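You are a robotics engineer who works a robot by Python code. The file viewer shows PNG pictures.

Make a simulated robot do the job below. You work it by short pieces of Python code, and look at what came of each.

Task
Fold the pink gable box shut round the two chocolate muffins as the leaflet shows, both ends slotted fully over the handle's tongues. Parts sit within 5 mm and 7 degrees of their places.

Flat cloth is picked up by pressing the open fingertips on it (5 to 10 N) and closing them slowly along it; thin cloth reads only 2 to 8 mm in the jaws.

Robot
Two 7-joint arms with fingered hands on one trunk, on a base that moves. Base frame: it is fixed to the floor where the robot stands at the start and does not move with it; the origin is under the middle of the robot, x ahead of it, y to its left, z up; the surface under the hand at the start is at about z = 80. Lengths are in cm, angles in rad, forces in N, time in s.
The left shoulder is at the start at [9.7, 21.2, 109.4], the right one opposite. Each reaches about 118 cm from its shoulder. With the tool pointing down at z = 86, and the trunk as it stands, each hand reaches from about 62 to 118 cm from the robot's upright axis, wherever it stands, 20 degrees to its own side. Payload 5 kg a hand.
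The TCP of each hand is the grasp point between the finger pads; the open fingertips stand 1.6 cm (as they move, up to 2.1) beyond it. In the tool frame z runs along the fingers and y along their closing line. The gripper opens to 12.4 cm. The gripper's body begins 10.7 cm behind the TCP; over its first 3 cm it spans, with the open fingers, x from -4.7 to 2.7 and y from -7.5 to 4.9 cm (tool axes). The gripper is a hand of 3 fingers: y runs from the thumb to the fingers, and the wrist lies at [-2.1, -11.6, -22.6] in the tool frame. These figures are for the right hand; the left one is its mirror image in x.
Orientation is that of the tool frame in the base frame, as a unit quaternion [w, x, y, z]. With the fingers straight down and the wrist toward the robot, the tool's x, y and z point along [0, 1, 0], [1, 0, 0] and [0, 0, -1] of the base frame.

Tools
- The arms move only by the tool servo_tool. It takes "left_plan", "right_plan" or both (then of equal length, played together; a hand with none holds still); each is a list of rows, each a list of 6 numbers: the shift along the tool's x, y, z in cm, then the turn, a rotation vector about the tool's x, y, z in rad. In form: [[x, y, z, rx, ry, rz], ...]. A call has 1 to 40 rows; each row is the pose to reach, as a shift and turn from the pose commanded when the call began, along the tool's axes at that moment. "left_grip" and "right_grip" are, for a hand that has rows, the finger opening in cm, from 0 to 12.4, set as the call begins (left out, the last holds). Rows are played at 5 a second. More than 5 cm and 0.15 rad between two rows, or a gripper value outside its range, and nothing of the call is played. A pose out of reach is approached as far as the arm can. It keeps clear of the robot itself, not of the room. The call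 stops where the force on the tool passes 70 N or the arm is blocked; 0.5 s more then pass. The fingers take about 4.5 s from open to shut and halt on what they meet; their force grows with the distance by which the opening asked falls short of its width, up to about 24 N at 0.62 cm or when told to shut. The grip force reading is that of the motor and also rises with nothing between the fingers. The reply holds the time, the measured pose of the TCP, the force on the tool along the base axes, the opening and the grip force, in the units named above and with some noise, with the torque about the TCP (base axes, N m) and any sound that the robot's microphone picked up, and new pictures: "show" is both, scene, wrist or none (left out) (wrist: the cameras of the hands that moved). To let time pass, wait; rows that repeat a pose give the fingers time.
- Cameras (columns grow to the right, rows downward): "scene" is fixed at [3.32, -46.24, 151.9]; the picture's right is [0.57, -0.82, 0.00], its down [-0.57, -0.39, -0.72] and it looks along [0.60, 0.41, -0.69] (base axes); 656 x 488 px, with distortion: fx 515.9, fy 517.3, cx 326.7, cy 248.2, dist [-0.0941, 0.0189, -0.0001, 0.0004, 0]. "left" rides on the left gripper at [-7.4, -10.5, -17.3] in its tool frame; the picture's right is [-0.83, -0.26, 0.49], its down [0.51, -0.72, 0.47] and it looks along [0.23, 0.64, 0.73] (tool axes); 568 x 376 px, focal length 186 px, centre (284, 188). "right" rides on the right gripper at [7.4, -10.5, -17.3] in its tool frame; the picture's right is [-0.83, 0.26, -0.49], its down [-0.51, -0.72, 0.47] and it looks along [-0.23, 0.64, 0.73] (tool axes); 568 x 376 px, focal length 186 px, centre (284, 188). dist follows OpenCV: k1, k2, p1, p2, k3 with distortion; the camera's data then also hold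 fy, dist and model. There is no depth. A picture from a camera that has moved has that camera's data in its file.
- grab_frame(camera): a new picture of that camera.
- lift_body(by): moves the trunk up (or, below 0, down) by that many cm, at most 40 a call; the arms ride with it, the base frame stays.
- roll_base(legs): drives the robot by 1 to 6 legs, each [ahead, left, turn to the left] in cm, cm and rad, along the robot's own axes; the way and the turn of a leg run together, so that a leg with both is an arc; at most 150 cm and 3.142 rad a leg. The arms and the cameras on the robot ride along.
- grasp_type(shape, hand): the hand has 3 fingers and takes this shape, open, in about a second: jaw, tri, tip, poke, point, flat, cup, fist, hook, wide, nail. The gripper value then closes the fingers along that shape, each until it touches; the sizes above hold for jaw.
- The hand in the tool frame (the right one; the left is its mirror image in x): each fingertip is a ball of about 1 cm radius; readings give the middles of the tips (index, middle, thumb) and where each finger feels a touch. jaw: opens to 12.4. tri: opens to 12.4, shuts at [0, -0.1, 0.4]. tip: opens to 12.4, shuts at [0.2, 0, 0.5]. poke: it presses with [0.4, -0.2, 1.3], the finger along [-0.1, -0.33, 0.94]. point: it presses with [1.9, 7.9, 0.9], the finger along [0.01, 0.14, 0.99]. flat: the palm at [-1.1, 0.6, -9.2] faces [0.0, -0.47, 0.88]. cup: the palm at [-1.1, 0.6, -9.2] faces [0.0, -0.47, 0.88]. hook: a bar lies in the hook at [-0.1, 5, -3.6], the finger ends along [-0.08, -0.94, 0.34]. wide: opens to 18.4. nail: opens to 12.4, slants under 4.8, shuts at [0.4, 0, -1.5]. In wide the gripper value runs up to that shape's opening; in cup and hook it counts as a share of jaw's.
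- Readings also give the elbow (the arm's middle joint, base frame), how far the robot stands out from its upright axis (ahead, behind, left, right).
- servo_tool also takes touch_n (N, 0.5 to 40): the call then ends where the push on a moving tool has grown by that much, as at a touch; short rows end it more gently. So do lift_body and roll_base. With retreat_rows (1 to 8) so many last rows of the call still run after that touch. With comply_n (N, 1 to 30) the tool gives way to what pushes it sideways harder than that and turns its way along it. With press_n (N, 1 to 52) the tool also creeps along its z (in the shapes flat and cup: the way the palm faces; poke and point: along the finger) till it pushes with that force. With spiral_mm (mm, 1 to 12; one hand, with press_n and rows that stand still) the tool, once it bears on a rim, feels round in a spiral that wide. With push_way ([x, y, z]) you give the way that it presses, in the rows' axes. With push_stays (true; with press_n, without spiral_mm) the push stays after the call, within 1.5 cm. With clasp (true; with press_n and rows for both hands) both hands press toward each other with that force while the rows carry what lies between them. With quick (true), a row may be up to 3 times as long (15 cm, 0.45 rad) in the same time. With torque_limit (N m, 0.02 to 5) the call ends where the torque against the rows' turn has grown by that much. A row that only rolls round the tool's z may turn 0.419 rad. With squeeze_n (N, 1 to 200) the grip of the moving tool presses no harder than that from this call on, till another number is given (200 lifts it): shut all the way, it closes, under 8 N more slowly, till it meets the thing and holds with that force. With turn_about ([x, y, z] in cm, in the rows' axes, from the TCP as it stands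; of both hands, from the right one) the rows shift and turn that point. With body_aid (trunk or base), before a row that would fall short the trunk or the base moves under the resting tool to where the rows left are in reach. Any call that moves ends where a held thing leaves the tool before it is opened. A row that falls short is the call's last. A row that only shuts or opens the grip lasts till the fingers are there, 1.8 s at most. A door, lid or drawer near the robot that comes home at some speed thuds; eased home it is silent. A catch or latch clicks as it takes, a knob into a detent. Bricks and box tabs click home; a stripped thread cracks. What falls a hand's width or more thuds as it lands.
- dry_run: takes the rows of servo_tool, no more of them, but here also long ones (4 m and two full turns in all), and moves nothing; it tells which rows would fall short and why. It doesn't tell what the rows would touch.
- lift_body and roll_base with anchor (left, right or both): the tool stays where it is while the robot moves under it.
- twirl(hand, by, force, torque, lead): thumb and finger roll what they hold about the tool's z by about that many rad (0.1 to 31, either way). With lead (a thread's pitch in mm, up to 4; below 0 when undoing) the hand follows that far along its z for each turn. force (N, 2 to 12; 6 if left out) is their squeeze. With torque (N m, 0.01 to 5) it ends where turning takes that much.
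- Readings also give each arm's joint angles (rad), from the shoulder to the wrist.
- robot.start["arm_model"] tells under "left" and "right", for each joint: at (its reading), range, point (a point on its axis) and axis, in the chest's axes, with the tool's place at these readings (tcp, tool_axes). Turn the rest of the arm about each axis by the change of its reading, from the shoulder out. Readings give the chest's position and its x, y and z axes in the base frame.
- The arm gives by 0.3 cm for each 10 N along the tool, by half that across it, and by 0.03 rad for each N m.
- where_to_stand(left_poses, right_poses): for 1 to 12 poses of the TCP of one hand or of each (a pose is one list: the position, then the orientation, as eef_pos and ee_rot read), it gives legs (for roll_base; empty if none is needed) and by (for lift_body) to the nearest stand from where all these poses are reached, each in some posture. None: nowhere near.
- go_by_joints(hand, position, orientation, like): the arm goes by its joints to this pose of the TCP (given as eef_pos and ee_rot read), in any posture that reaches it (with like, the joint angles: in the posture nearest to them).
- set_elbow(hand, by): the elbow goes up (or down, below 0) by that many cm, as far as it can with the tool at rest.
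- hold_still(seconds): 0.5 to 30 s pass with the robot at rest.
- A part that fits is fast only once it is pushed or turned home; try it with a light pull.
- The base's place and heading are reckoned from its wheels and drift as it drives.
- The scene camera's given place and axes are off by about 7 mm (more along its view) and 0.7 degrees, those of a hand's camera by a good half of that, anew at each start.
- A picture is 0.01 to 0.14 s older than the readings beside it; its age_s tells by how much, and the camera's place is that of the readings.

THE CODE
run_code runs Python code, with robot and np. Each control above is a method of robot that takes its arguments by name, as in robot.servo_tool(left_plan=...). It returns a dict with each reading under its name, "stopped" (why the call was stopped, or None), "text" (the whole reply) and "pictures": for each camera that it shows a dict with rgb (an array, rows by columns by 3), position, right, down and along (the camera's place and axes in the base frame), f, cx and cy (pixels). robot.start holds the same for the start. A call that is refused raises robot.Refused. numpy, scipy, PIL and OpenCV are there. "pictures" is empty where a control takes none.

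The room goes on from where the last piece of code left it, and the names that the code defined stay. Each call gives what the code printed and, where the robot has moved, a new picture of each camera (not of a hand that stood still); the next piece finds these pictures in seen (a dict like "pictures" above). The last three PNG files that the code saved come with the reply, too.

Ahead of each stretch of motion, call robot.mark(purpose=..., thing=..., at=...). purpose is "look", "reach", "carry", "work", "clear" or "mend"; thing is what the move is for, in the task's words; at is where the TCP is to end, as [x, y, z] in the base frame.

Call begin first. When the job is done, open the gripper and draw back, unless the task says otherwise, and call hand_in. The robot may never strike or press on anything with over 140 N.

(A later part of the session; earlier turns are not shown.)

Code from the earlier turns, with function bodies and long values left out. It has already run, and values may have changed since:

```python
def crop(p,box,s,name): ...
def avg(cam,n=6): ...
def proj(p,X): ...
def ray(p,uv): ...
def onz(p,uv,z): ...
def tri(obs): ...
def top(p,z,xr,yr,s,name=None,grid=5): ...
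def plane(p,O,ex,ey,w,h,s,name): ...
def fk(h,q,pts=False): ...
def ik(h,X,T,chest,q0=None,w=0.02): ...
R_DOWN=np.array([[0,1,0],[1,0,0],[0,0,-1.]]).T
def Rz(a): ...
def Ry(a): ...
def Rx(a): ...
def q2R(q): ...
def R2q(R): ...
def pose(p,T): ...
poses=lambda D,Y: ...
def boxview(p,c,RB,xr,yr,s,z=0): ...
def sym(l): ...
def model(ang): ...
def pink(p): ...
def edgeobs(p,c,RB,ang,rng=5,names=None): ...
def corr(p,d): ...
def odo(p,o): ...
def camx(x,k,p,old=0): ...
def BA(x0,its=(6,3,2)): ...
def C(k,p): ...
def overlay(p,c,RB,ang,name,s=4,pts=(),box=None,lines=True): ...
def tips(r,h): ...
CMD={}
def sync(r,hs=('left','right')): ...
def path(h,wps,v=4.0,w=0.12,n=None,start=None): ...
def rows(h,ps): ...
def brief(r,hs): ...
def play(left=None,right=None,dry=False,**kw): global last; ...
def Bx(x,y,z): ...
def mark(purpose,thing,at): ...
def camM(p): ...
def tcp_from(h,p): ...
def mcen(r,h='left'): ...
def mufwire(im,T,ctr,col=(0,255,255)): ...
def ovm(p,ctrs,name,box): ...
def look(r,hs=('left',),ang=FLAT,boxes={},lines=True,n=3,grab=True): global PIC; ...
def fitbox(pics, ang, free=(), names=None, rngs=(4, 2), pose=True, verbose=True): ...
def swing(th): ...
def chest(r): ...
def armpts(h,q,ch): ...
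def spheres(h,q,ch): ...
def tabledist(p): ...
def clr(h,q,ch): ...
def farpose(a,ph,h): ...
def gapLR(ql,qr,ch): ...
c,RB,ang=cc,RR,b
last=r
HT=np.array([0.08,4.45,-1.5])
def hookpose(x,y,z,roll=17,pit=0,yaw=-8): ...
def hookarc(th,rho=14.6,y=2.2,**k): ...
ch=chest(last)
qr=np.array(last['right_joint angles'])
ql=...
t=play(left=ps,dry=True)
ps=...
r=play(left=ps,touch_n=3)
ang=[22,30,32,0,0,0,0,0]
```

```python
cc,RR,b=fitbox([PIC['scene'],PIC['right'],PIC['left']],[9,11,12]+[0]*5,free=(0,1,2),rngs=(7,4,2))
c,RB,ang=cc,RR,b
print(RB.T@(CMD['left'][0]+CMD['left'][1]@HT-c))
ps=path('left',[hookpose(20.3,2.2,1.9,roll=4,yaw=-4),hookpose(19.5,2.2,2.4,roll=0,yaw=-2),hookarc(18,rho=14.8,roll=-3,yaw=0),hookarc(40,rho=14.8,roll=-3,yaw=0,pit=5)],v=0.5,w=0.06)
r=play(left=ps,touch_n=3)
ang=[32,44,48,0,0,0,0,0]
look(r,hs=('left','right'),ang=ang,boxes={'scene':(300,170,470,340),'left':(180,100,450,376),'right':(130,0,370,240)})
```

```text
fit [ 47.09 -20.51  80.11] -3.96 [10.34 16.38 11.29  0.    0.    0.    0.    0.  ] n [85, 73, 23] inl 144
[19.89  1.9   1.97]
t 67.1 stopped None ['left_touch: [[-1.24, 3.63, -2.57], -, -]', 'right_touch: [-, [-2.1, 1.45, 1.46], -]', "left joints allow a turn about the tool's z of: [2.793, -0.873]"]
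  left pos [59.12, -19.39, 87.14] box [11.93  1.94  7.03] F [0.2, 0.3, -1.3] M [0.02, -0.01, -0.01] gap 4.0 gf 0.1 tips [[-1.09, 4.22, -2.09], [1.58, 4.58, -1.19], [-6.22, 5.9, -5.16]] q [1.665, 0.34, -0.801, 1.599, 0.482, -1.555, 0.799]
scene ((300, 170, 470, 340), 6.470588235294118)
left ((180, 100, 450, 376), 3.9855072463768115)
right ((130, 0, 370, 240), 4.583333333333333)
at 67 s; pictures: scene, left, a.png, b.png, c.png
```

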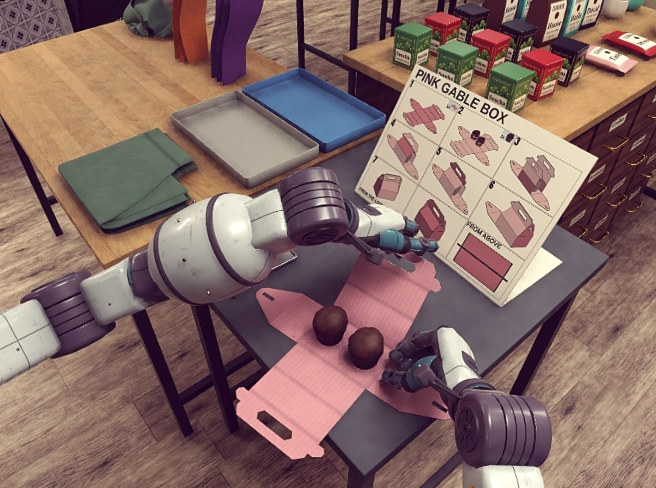

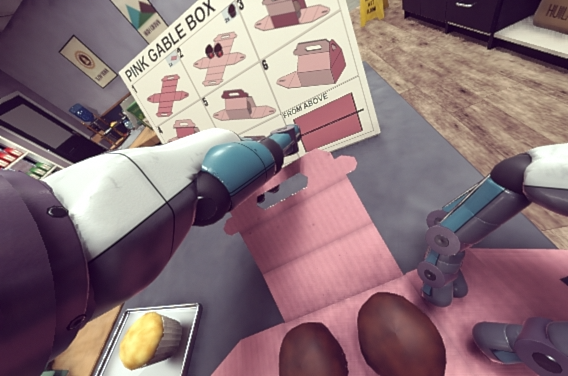

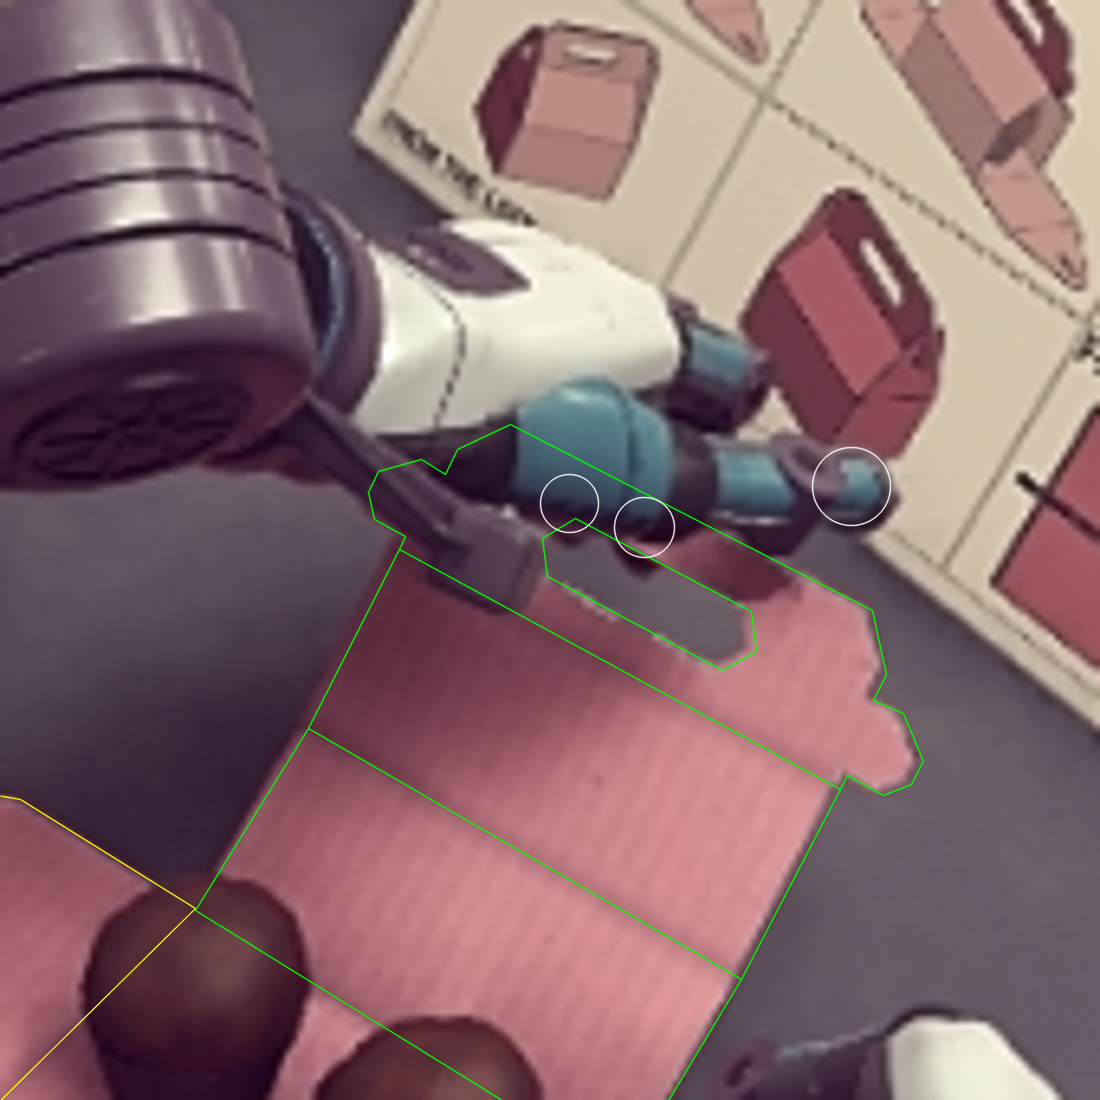

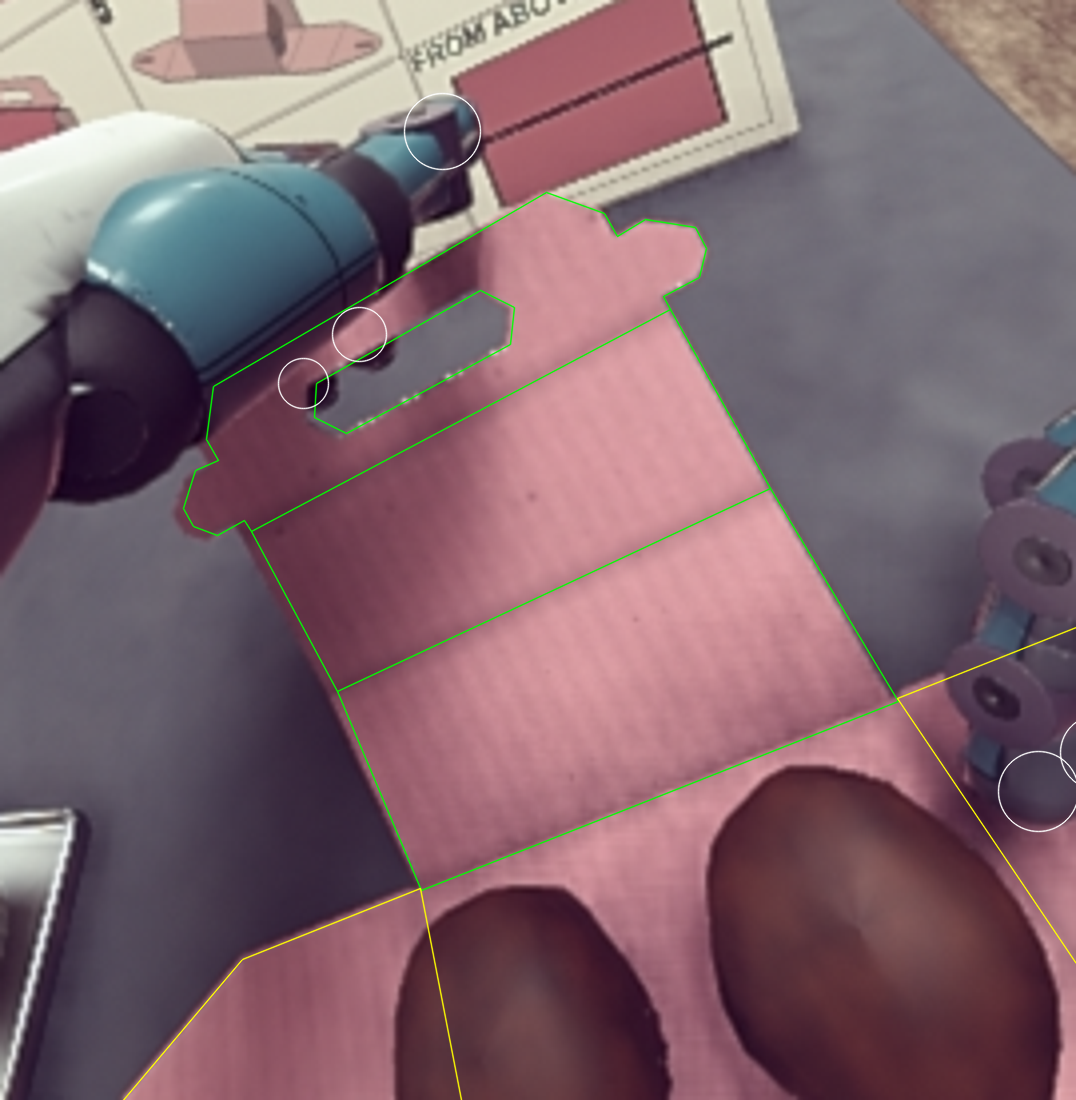

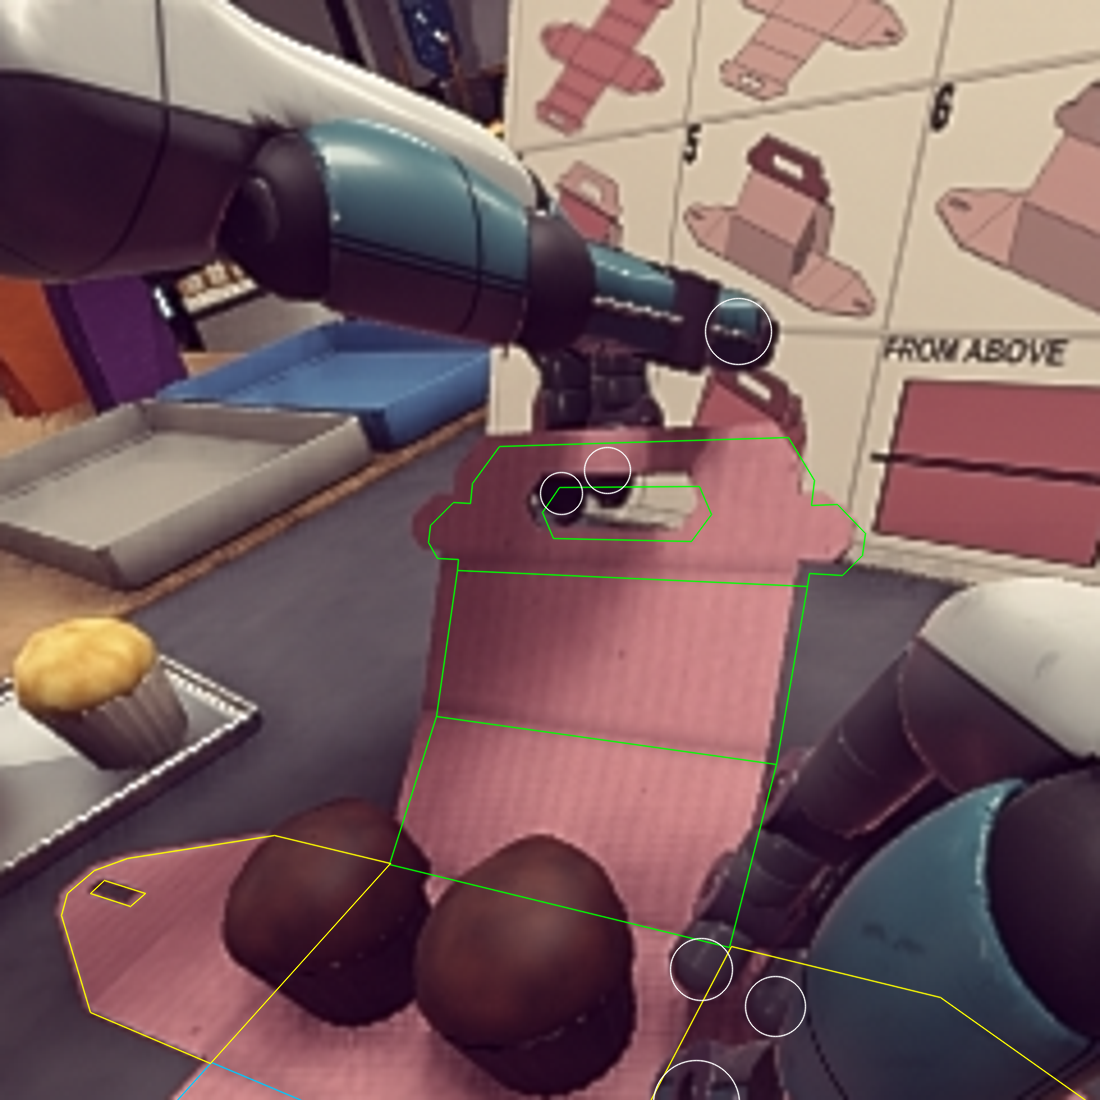

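```python
ths=np.linspace(40,112,15)[1:]
ps=[hookarc(t,rho=np.interp(t,[40,80,115],[14.8,14.2,14.1]),roll=-3,yaw=0,pit=np.interp(t,[40,115],[5,18])) for t in ths]
r=play(left=ps+[ps[-1]])
print(r.get('left_mean force'))
ang=[103,118,123,0,0,0,0,0]
look(r,hs=('left','right'),ang=ang,boxes={'scene':(250,200,450,400),'left':(180,100,450,376),'right':(80,0,370,280)})
cc,RR,b=fitbox([PIC['scene'],PIC['left']],ang,free=(0,1,2),rngs=(7,4,2))
```

```text
t 70.5 stopped None ['left_touch: [[-1.1, 3.27, -1.85], -, -]', 'right_touch: [-, [-2.16, 1.42, 1.54], -]', "left joints allow a turn about the tool's z of: [4.363, -0.349]"]
  left pos [43.18, -18.11, 90.91] box [-4.06  2.12 10.8 ] F [0.5, 0.5, 0.5] M [0.01, 0.01, -0.01] gap 4.0 gf 0.0 tips [[-1.08, 4.21, -1.89], [1.58, 4.58, -1.19], [-6.22, 5.9, -5.16]] q [1.534, 0.466, -0.834, 2.157, 0.29, -1.747, 1.011]
None
scene ((250, 200, 450, 400), 5.5)
left ((180, 100, 450, 376), 3.9855072463768115)
right ((80, 0, 370, 280), 3.9285714285714284)
fit [ 47.09 -20.4   80.11] -3.6 [111.15 112.36 117.64   0.     0.     0.     0.     0.  ] n [66, 66] inl 115
at 70 s; pictures: scene, left, a.png, b.png, c.png
```

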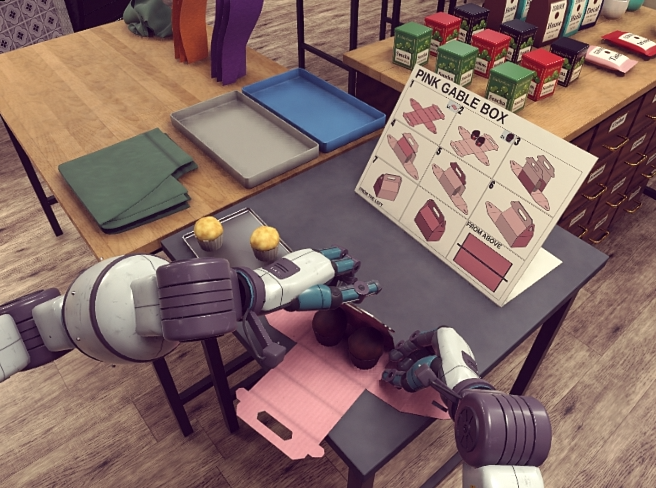

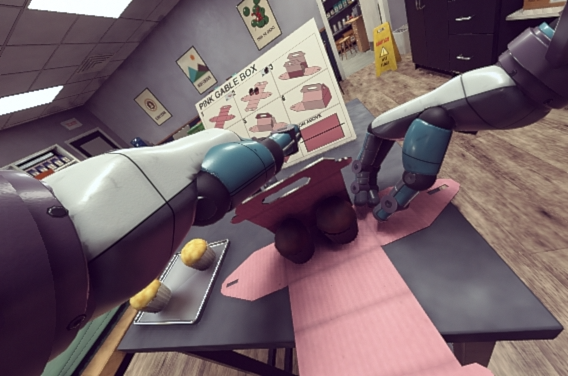

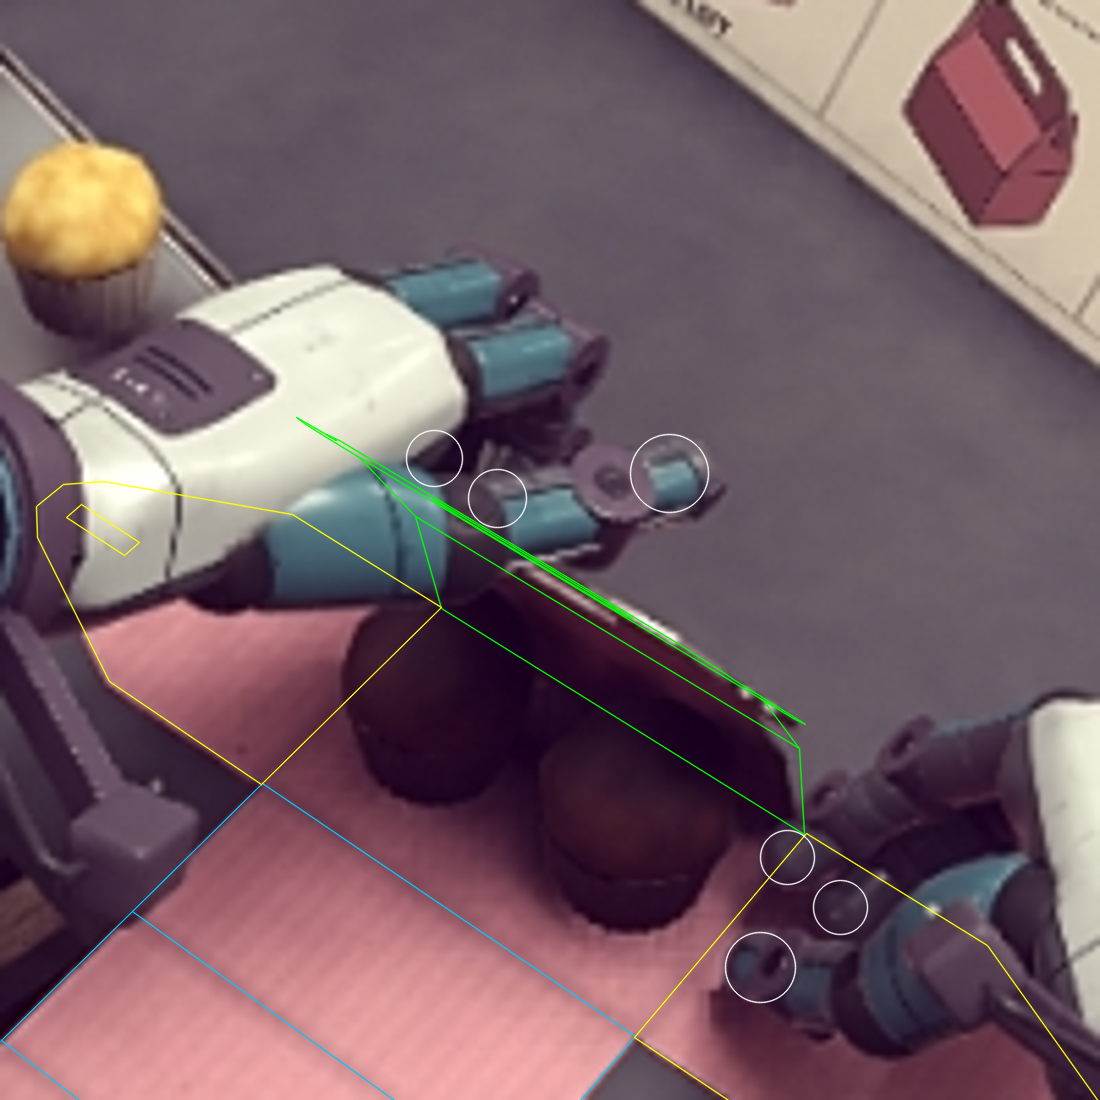

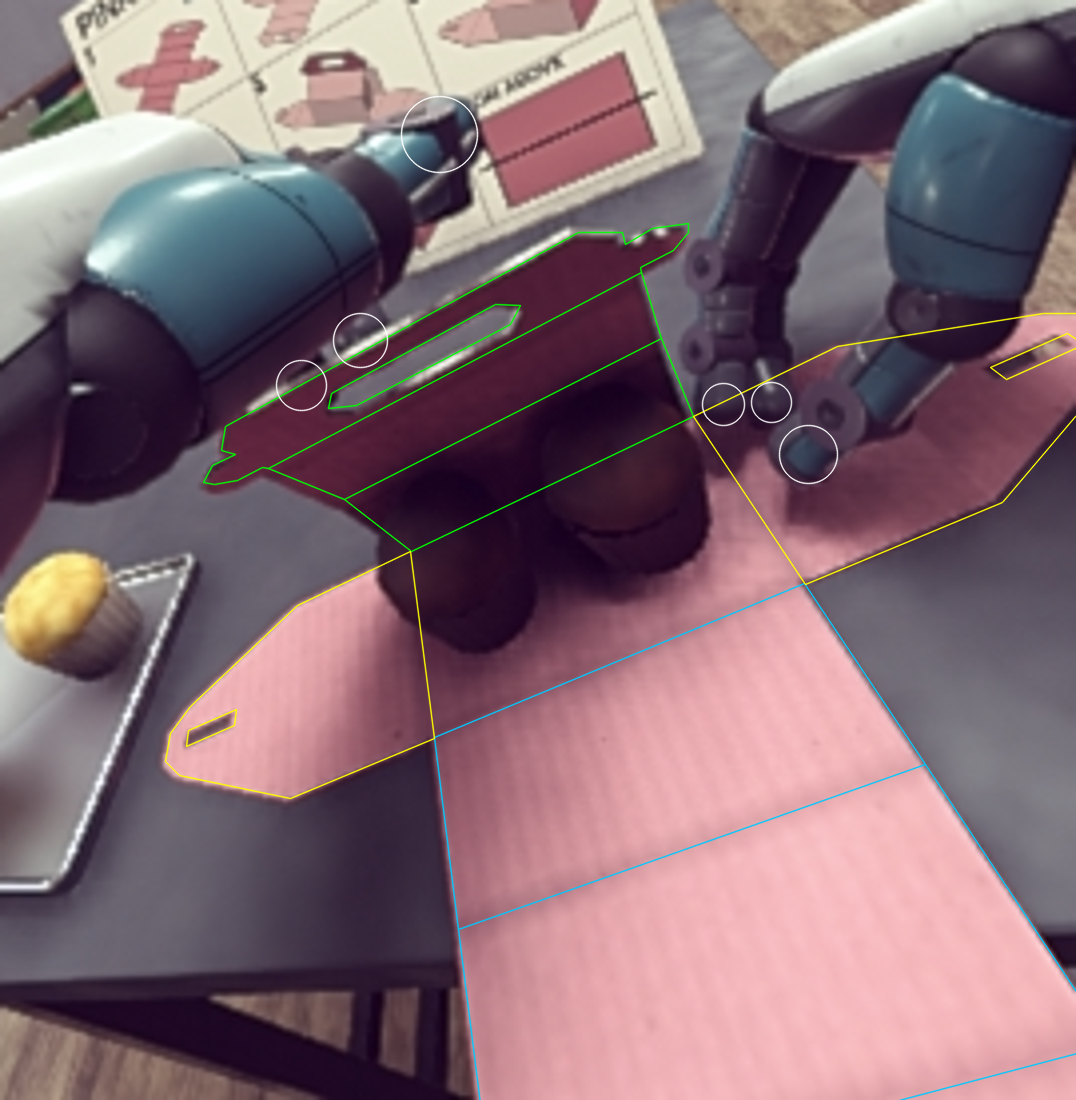

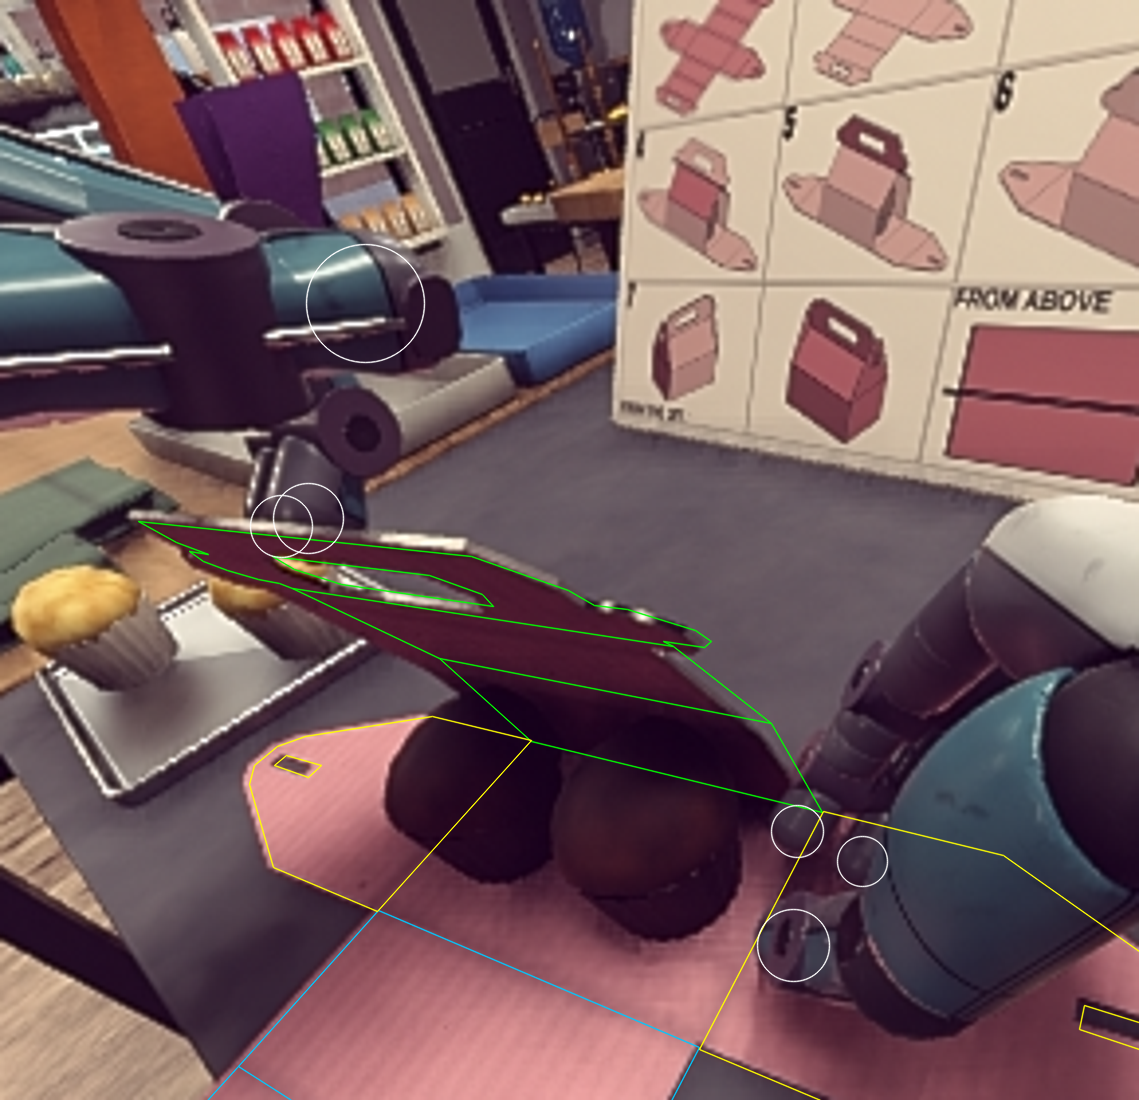

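```python
c,RB=cc,RR
mark('clear','far wall of the pink gable box',hookarc(72,rho=15,roll=-3,yaw=0,pit=18)[0])
ps=[hookarc(t,rho=np.interp(t,[72,112],[14.8,14.1]),roll=-3,yaw=0,pit=18) for t in np.linspace(112,72,7)[1:]]
r=play(left=ps)
ang=[75,75,75,0,0,0,0,0]
look(r,hs=('left','right'),ang=ang,boxes={'scene':(250,200,450,400),'left':(180,100,450,376),'right':(80,0,370,280)})
cc,RR,b=fitbox([PIC['scene'],PIC['left']],ang,free=(0,1,2),rngs=(7,4,2))
```

```text
t 72.2 stopped None ['right_touch: [-, [-2.11, 1.42, 1.57], -]', "left joints allow a turn about the tool's z of: [4.014, -0.698]"]
  left pos [53.07, -18.66, 91.33] box [ 5.86  2.11 11.22] F [0.1, -0.3, -0.5] M [0.02, 0.03, -0.01] gap 4.0 gf 0.0 tips [[-1.27, 4.18, -1.92], [1.58, 4.58, -1.19], [-6.22, 5.9, -5.16]] q [1.606, 0.429, -0.827, 1.909, 0.312, -1.58, 0.932]
scene ((250, 200, 450, 400), 5.5)
left ((180, 100, 450, 376), 3.9855072463768115)
right ((80, 0, 370, 280), 3.9285714285714284)
fit [ 47.08 -20.48  80.11] -3.51 [80.2  63.5  78.44  0.    0.    0.    0.    0.  ] n [96, 39] inl 132
at 72 s; pictures: scene, left, a.png, b.png, c.png
```

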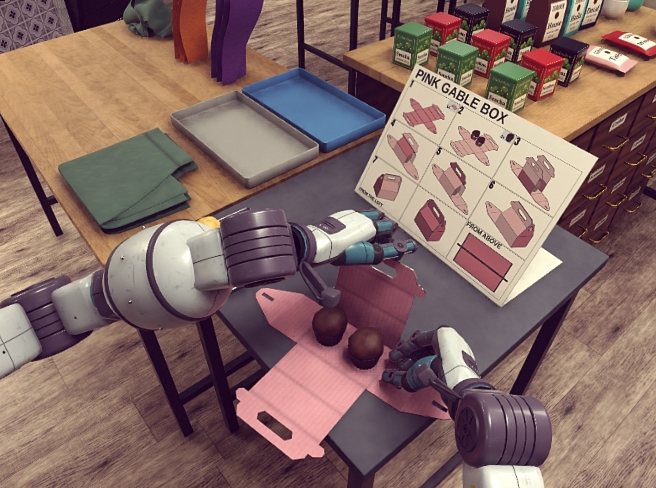

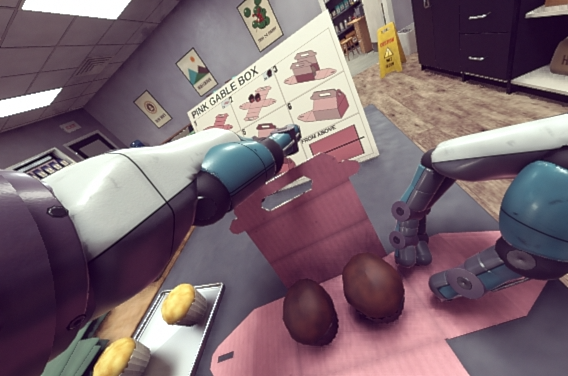

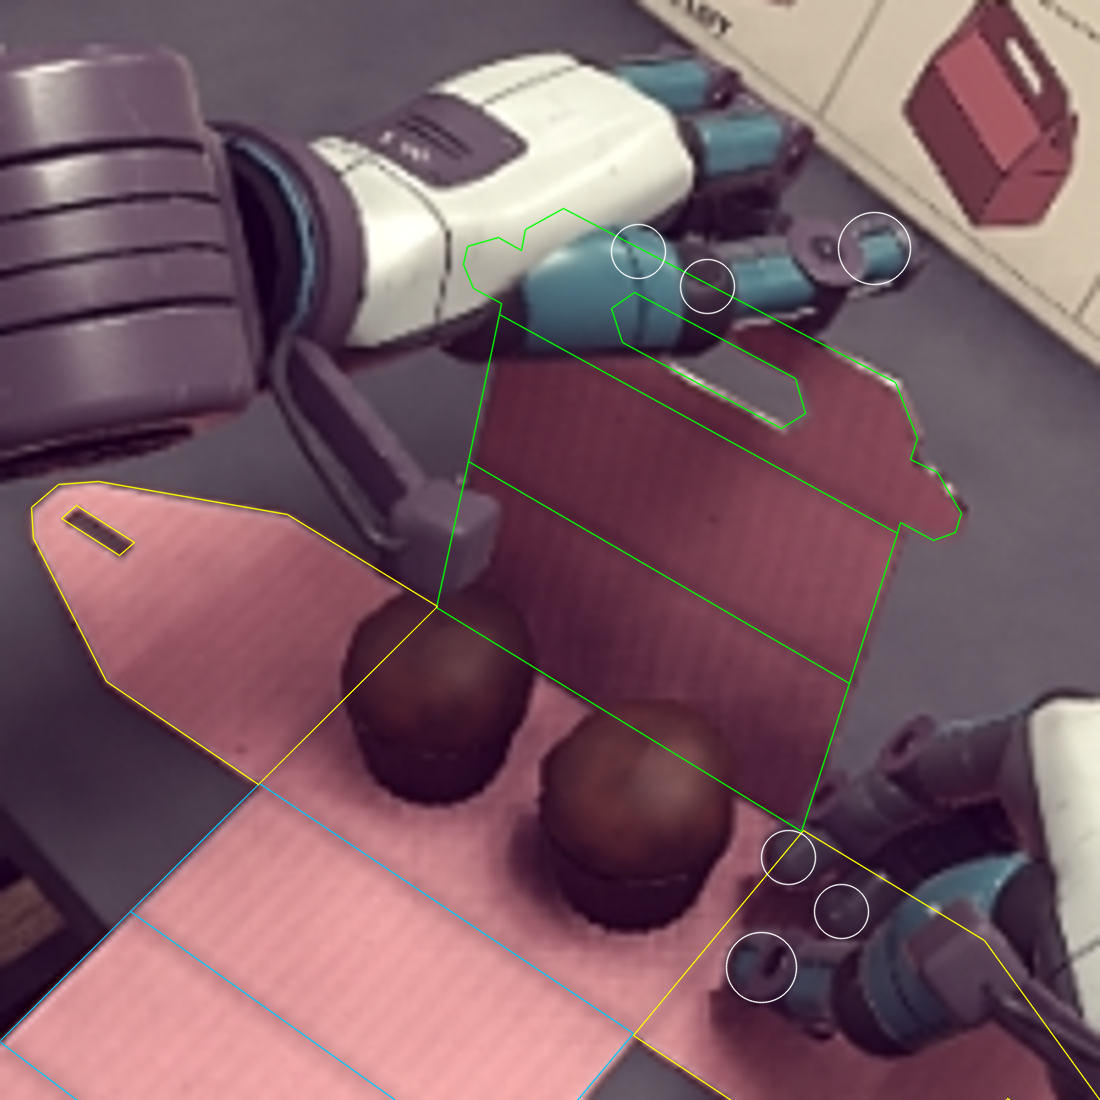

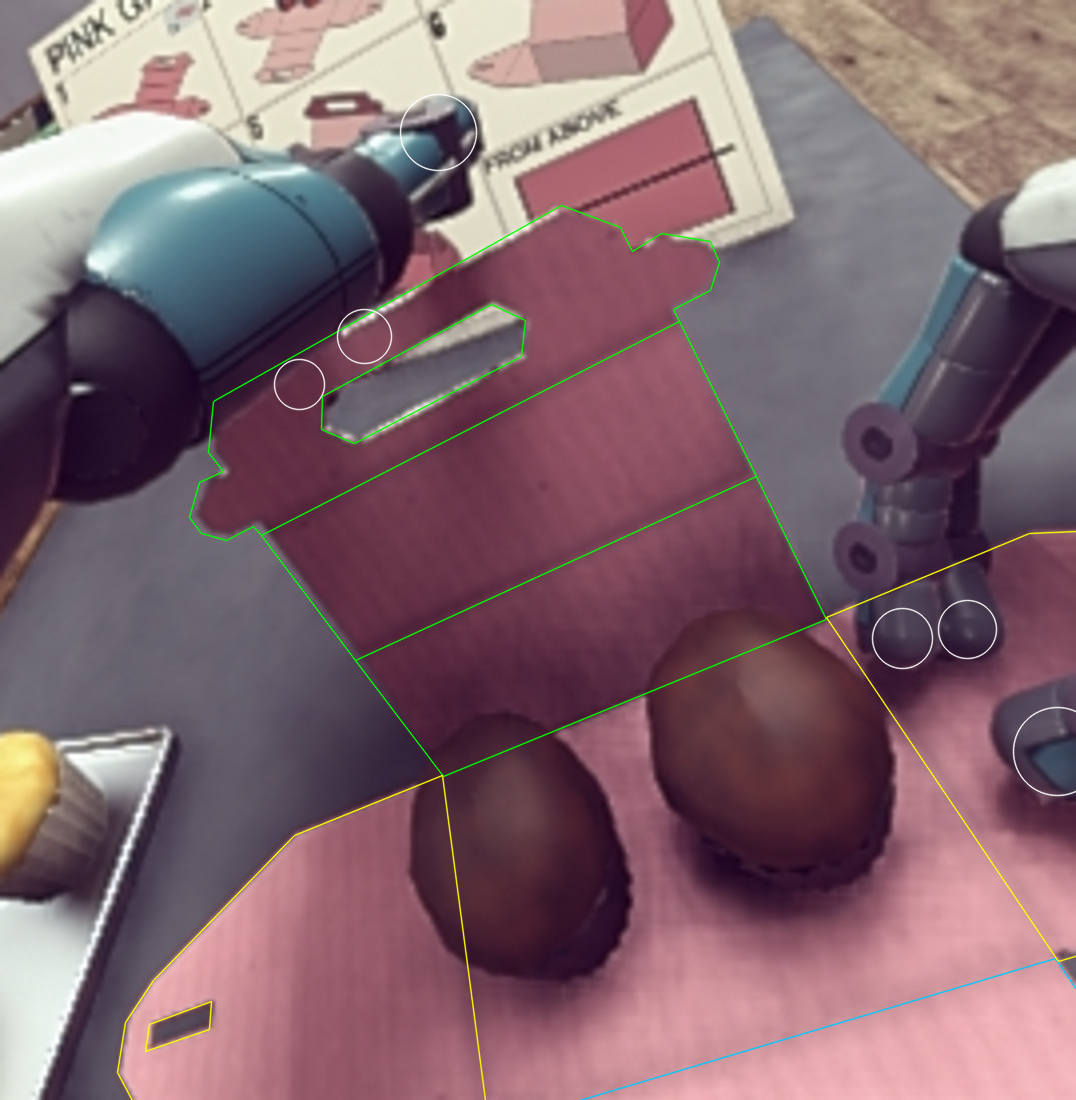

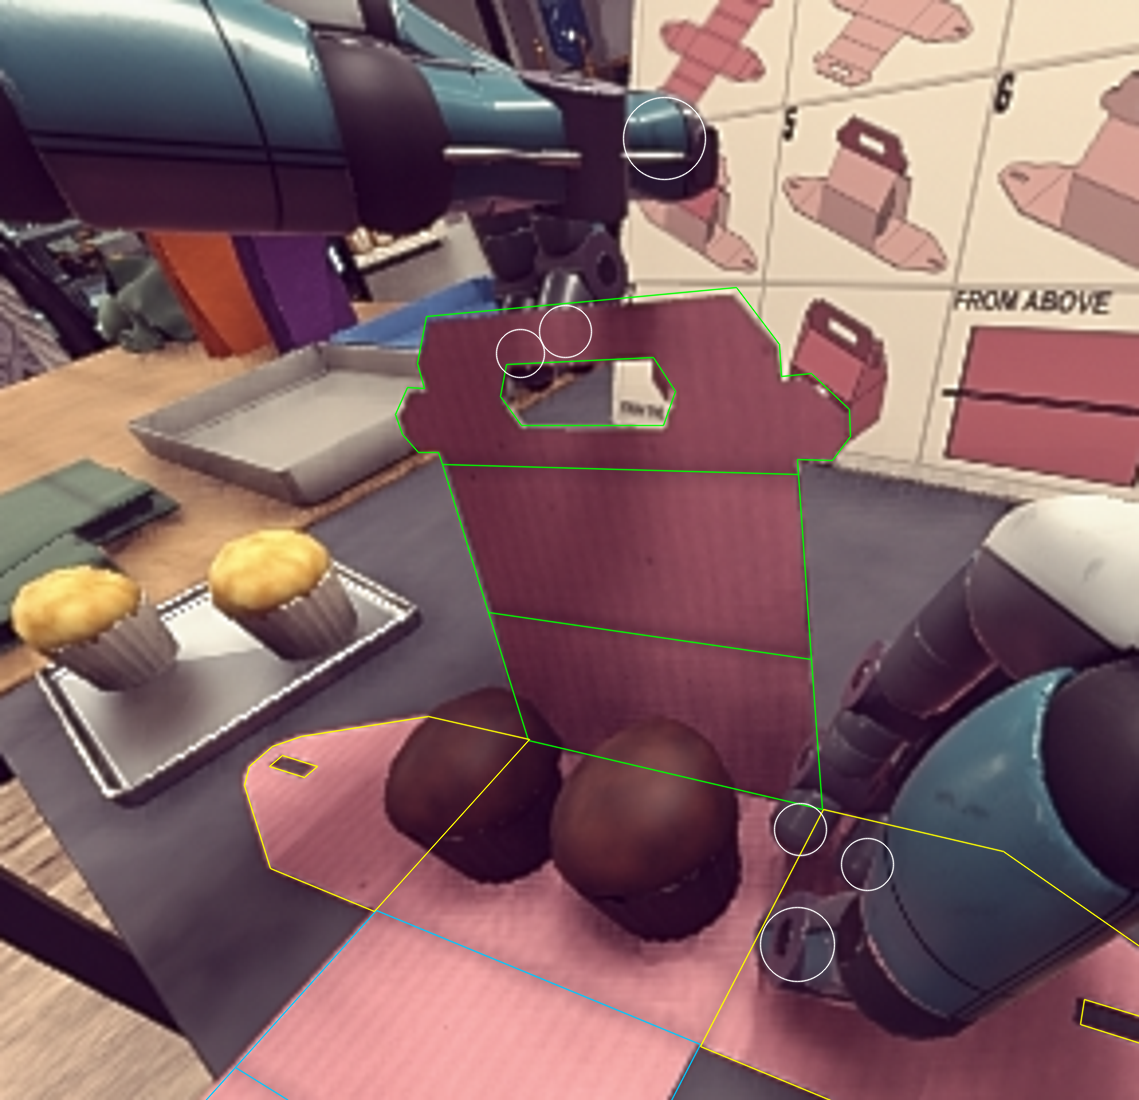

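```python
c,RB=cc,RR
TH=np.array([0,-7.15,0.2])
def thpose(x,z,be,y=4.9):
    T=RB@Ry(-be)@R_DOWN;return Bx(x,y,z)-T@TH,T
def tharc(th,rho,be,y=4.9):
    t=np.radians(th);return thpose(-4.4-rho*np.cos(t)-1.15*np.sin(t),rho*np.sin(t)-1.15*np.cos(t),be,y)
ch=chest(last);ql=np.array(last['left_joint angles']);qr=np.array(last['right_joint angles'])
w1=[hookpose(10.6,2.2,16.5,roll=-3,yaw=0,pit=18),hookpose(8,3,20,roll=-3,yaw=0,pit=22),thpose(-14,13,38)]
w2=[thpose(-22,5,60),thpose(-22.6,0.3,65),thpose(-21.3,-1.8,65),thpose(-19.6,-2.0,65)]
w3=[tharc(10,15.2,65),tharc(45,15,62),tharc(75,13.8,40),tharc(100,13.4,22),tharc(103,13.4,0)]
for p in w1+w2+w3:
    ql,e,mg=ik('left',*p,ch,ql);print(ql,round(e,2),round(mg,2),gapLR(ql,qr,ch),clr('left',ql,ch))
t=play(left=path('left',w1+w2+w3,n=38),dry=True)
mark('clear','far wall of the pink gable box',w1[-1][0])
r=play(left=path('left',w1,v=2.2))
ang=[70,70,70,0,0,0,0,0]
look(r,hs=('left','right'),ang=ang,boxes={'scene':(250,200,450,400),'left':(180,100,450,376),'right':(80,0,370,280)})
```

```text
[ 1.76  0.49 -0.98  1.88  0.43 -1.55  1.05] 0.0 0.45 9.6 (np.float64(17.1), np.float64(20.3))
[ 1.93  0.59 -1.15  1.98  0.48 -1.53  1.22] 0.0 0.48 11.4 (np.float64(22.1), np.float64(24.0))
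[ 1.85  0.7  -1.24  2.4   0.12 -1.73  1.34] 0.0 0.12 18.1 (np.float64(24.7), np.float64(27.7))
[ 1.9   0.64 -1.88  2.51 -0.66 -1.99  1.59] 1.35 0.0 19.9 (np.float64(23.2), np.float64(26.9))
[ 1.33  0.72 -1.48  2.48 -1.02 -1.64  1.37] 0.0 0.03 21.7 (np.float64(25.3), np.float64(36.7))
[ 0.99  0.66 -1.15  2.43 -1.09 -1.36  1.28] 0.0 0.08 20.3 (np.float64(23.8), np.float64(41.1))
[ 0.82  0.56 -0.93  2.4  -1.09 -1.17  1.2 ] 0.0 0.11 19.2 (np.float64(22.1), np.float64(42.9))
[ 0.72  0.43 -0.77  2.45 -1.02 -1.05  1.01] 0.0 0.06 20.1 (np.float64(22.6), np.float64(44.4))
[ 0.89  0.3  -0.65  2.48 -0.71 -1.16  0.71] 0.0 0.03 18.3 (np.float64(23.0), np.float64(39.8))
[ 1.21  0.2  -0.51  2.3  -0.24 -1.55  0.52] 0.0 0.22 15.9 (np.float64(17.1), np.float64(29.8))
[ 1.48  0.29 -0.57  2.02  0.12 -1.72  0.65] 0.0 0.29 12.4 (np.float64(14.3), np.float64(22.5))
[ 1.94  0.53 -1.08  1.77  0.82 -1.65  1.02] 0.0 0.35 13.7 (np.float64(22.0), np.float64(22.3))
dry 38 left hand would fall short: row 11, 12, 13, 14, 15, 16 (row 11: joint 4 at its end (1 is at the shoulder); short by 1.6 cm and 0.052 rad; another posture of the arm reaches the last pose; with body_aid the robot looks for a place from which the rows are in reach)
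left fingertips at the last pose, as now bent (base frame): [[56.0, -17.2, 95.7], [56.6, -14.6, 94.8], [57.4, -22.3, 98.8]]
t 74.6 stopped None ['right_touch: [-, [-2.18, 1.46, 1.52], -]', "left joints allow a turn about the tool's z of: [4.887, -1.396]"]
  left pos [38.72, -14.92, 97.68] box [-8.69  5.04 17.57] F [0.2, 0.0, -0.2] M [0.0, -0.02, 0.01] gap 4.0 gf 0.1 tips [[-1.27, 4.18, -1.92], [1.58, 4.58, -1.19], [-6.22, 5.9, -5.16]] q [1.531, 0.571, -0.913, 2.405, -0.023, -1.733, 1.04]
scene ((250, 200, 450, 400), 5.5)
left ((180, 100, 450, 376), 3.9855072463768115)
right ((80, 0, 370, 280), 3.9285714285714284)
at 75 s; pictures: scene, left, a.png, b.png, c.png
```

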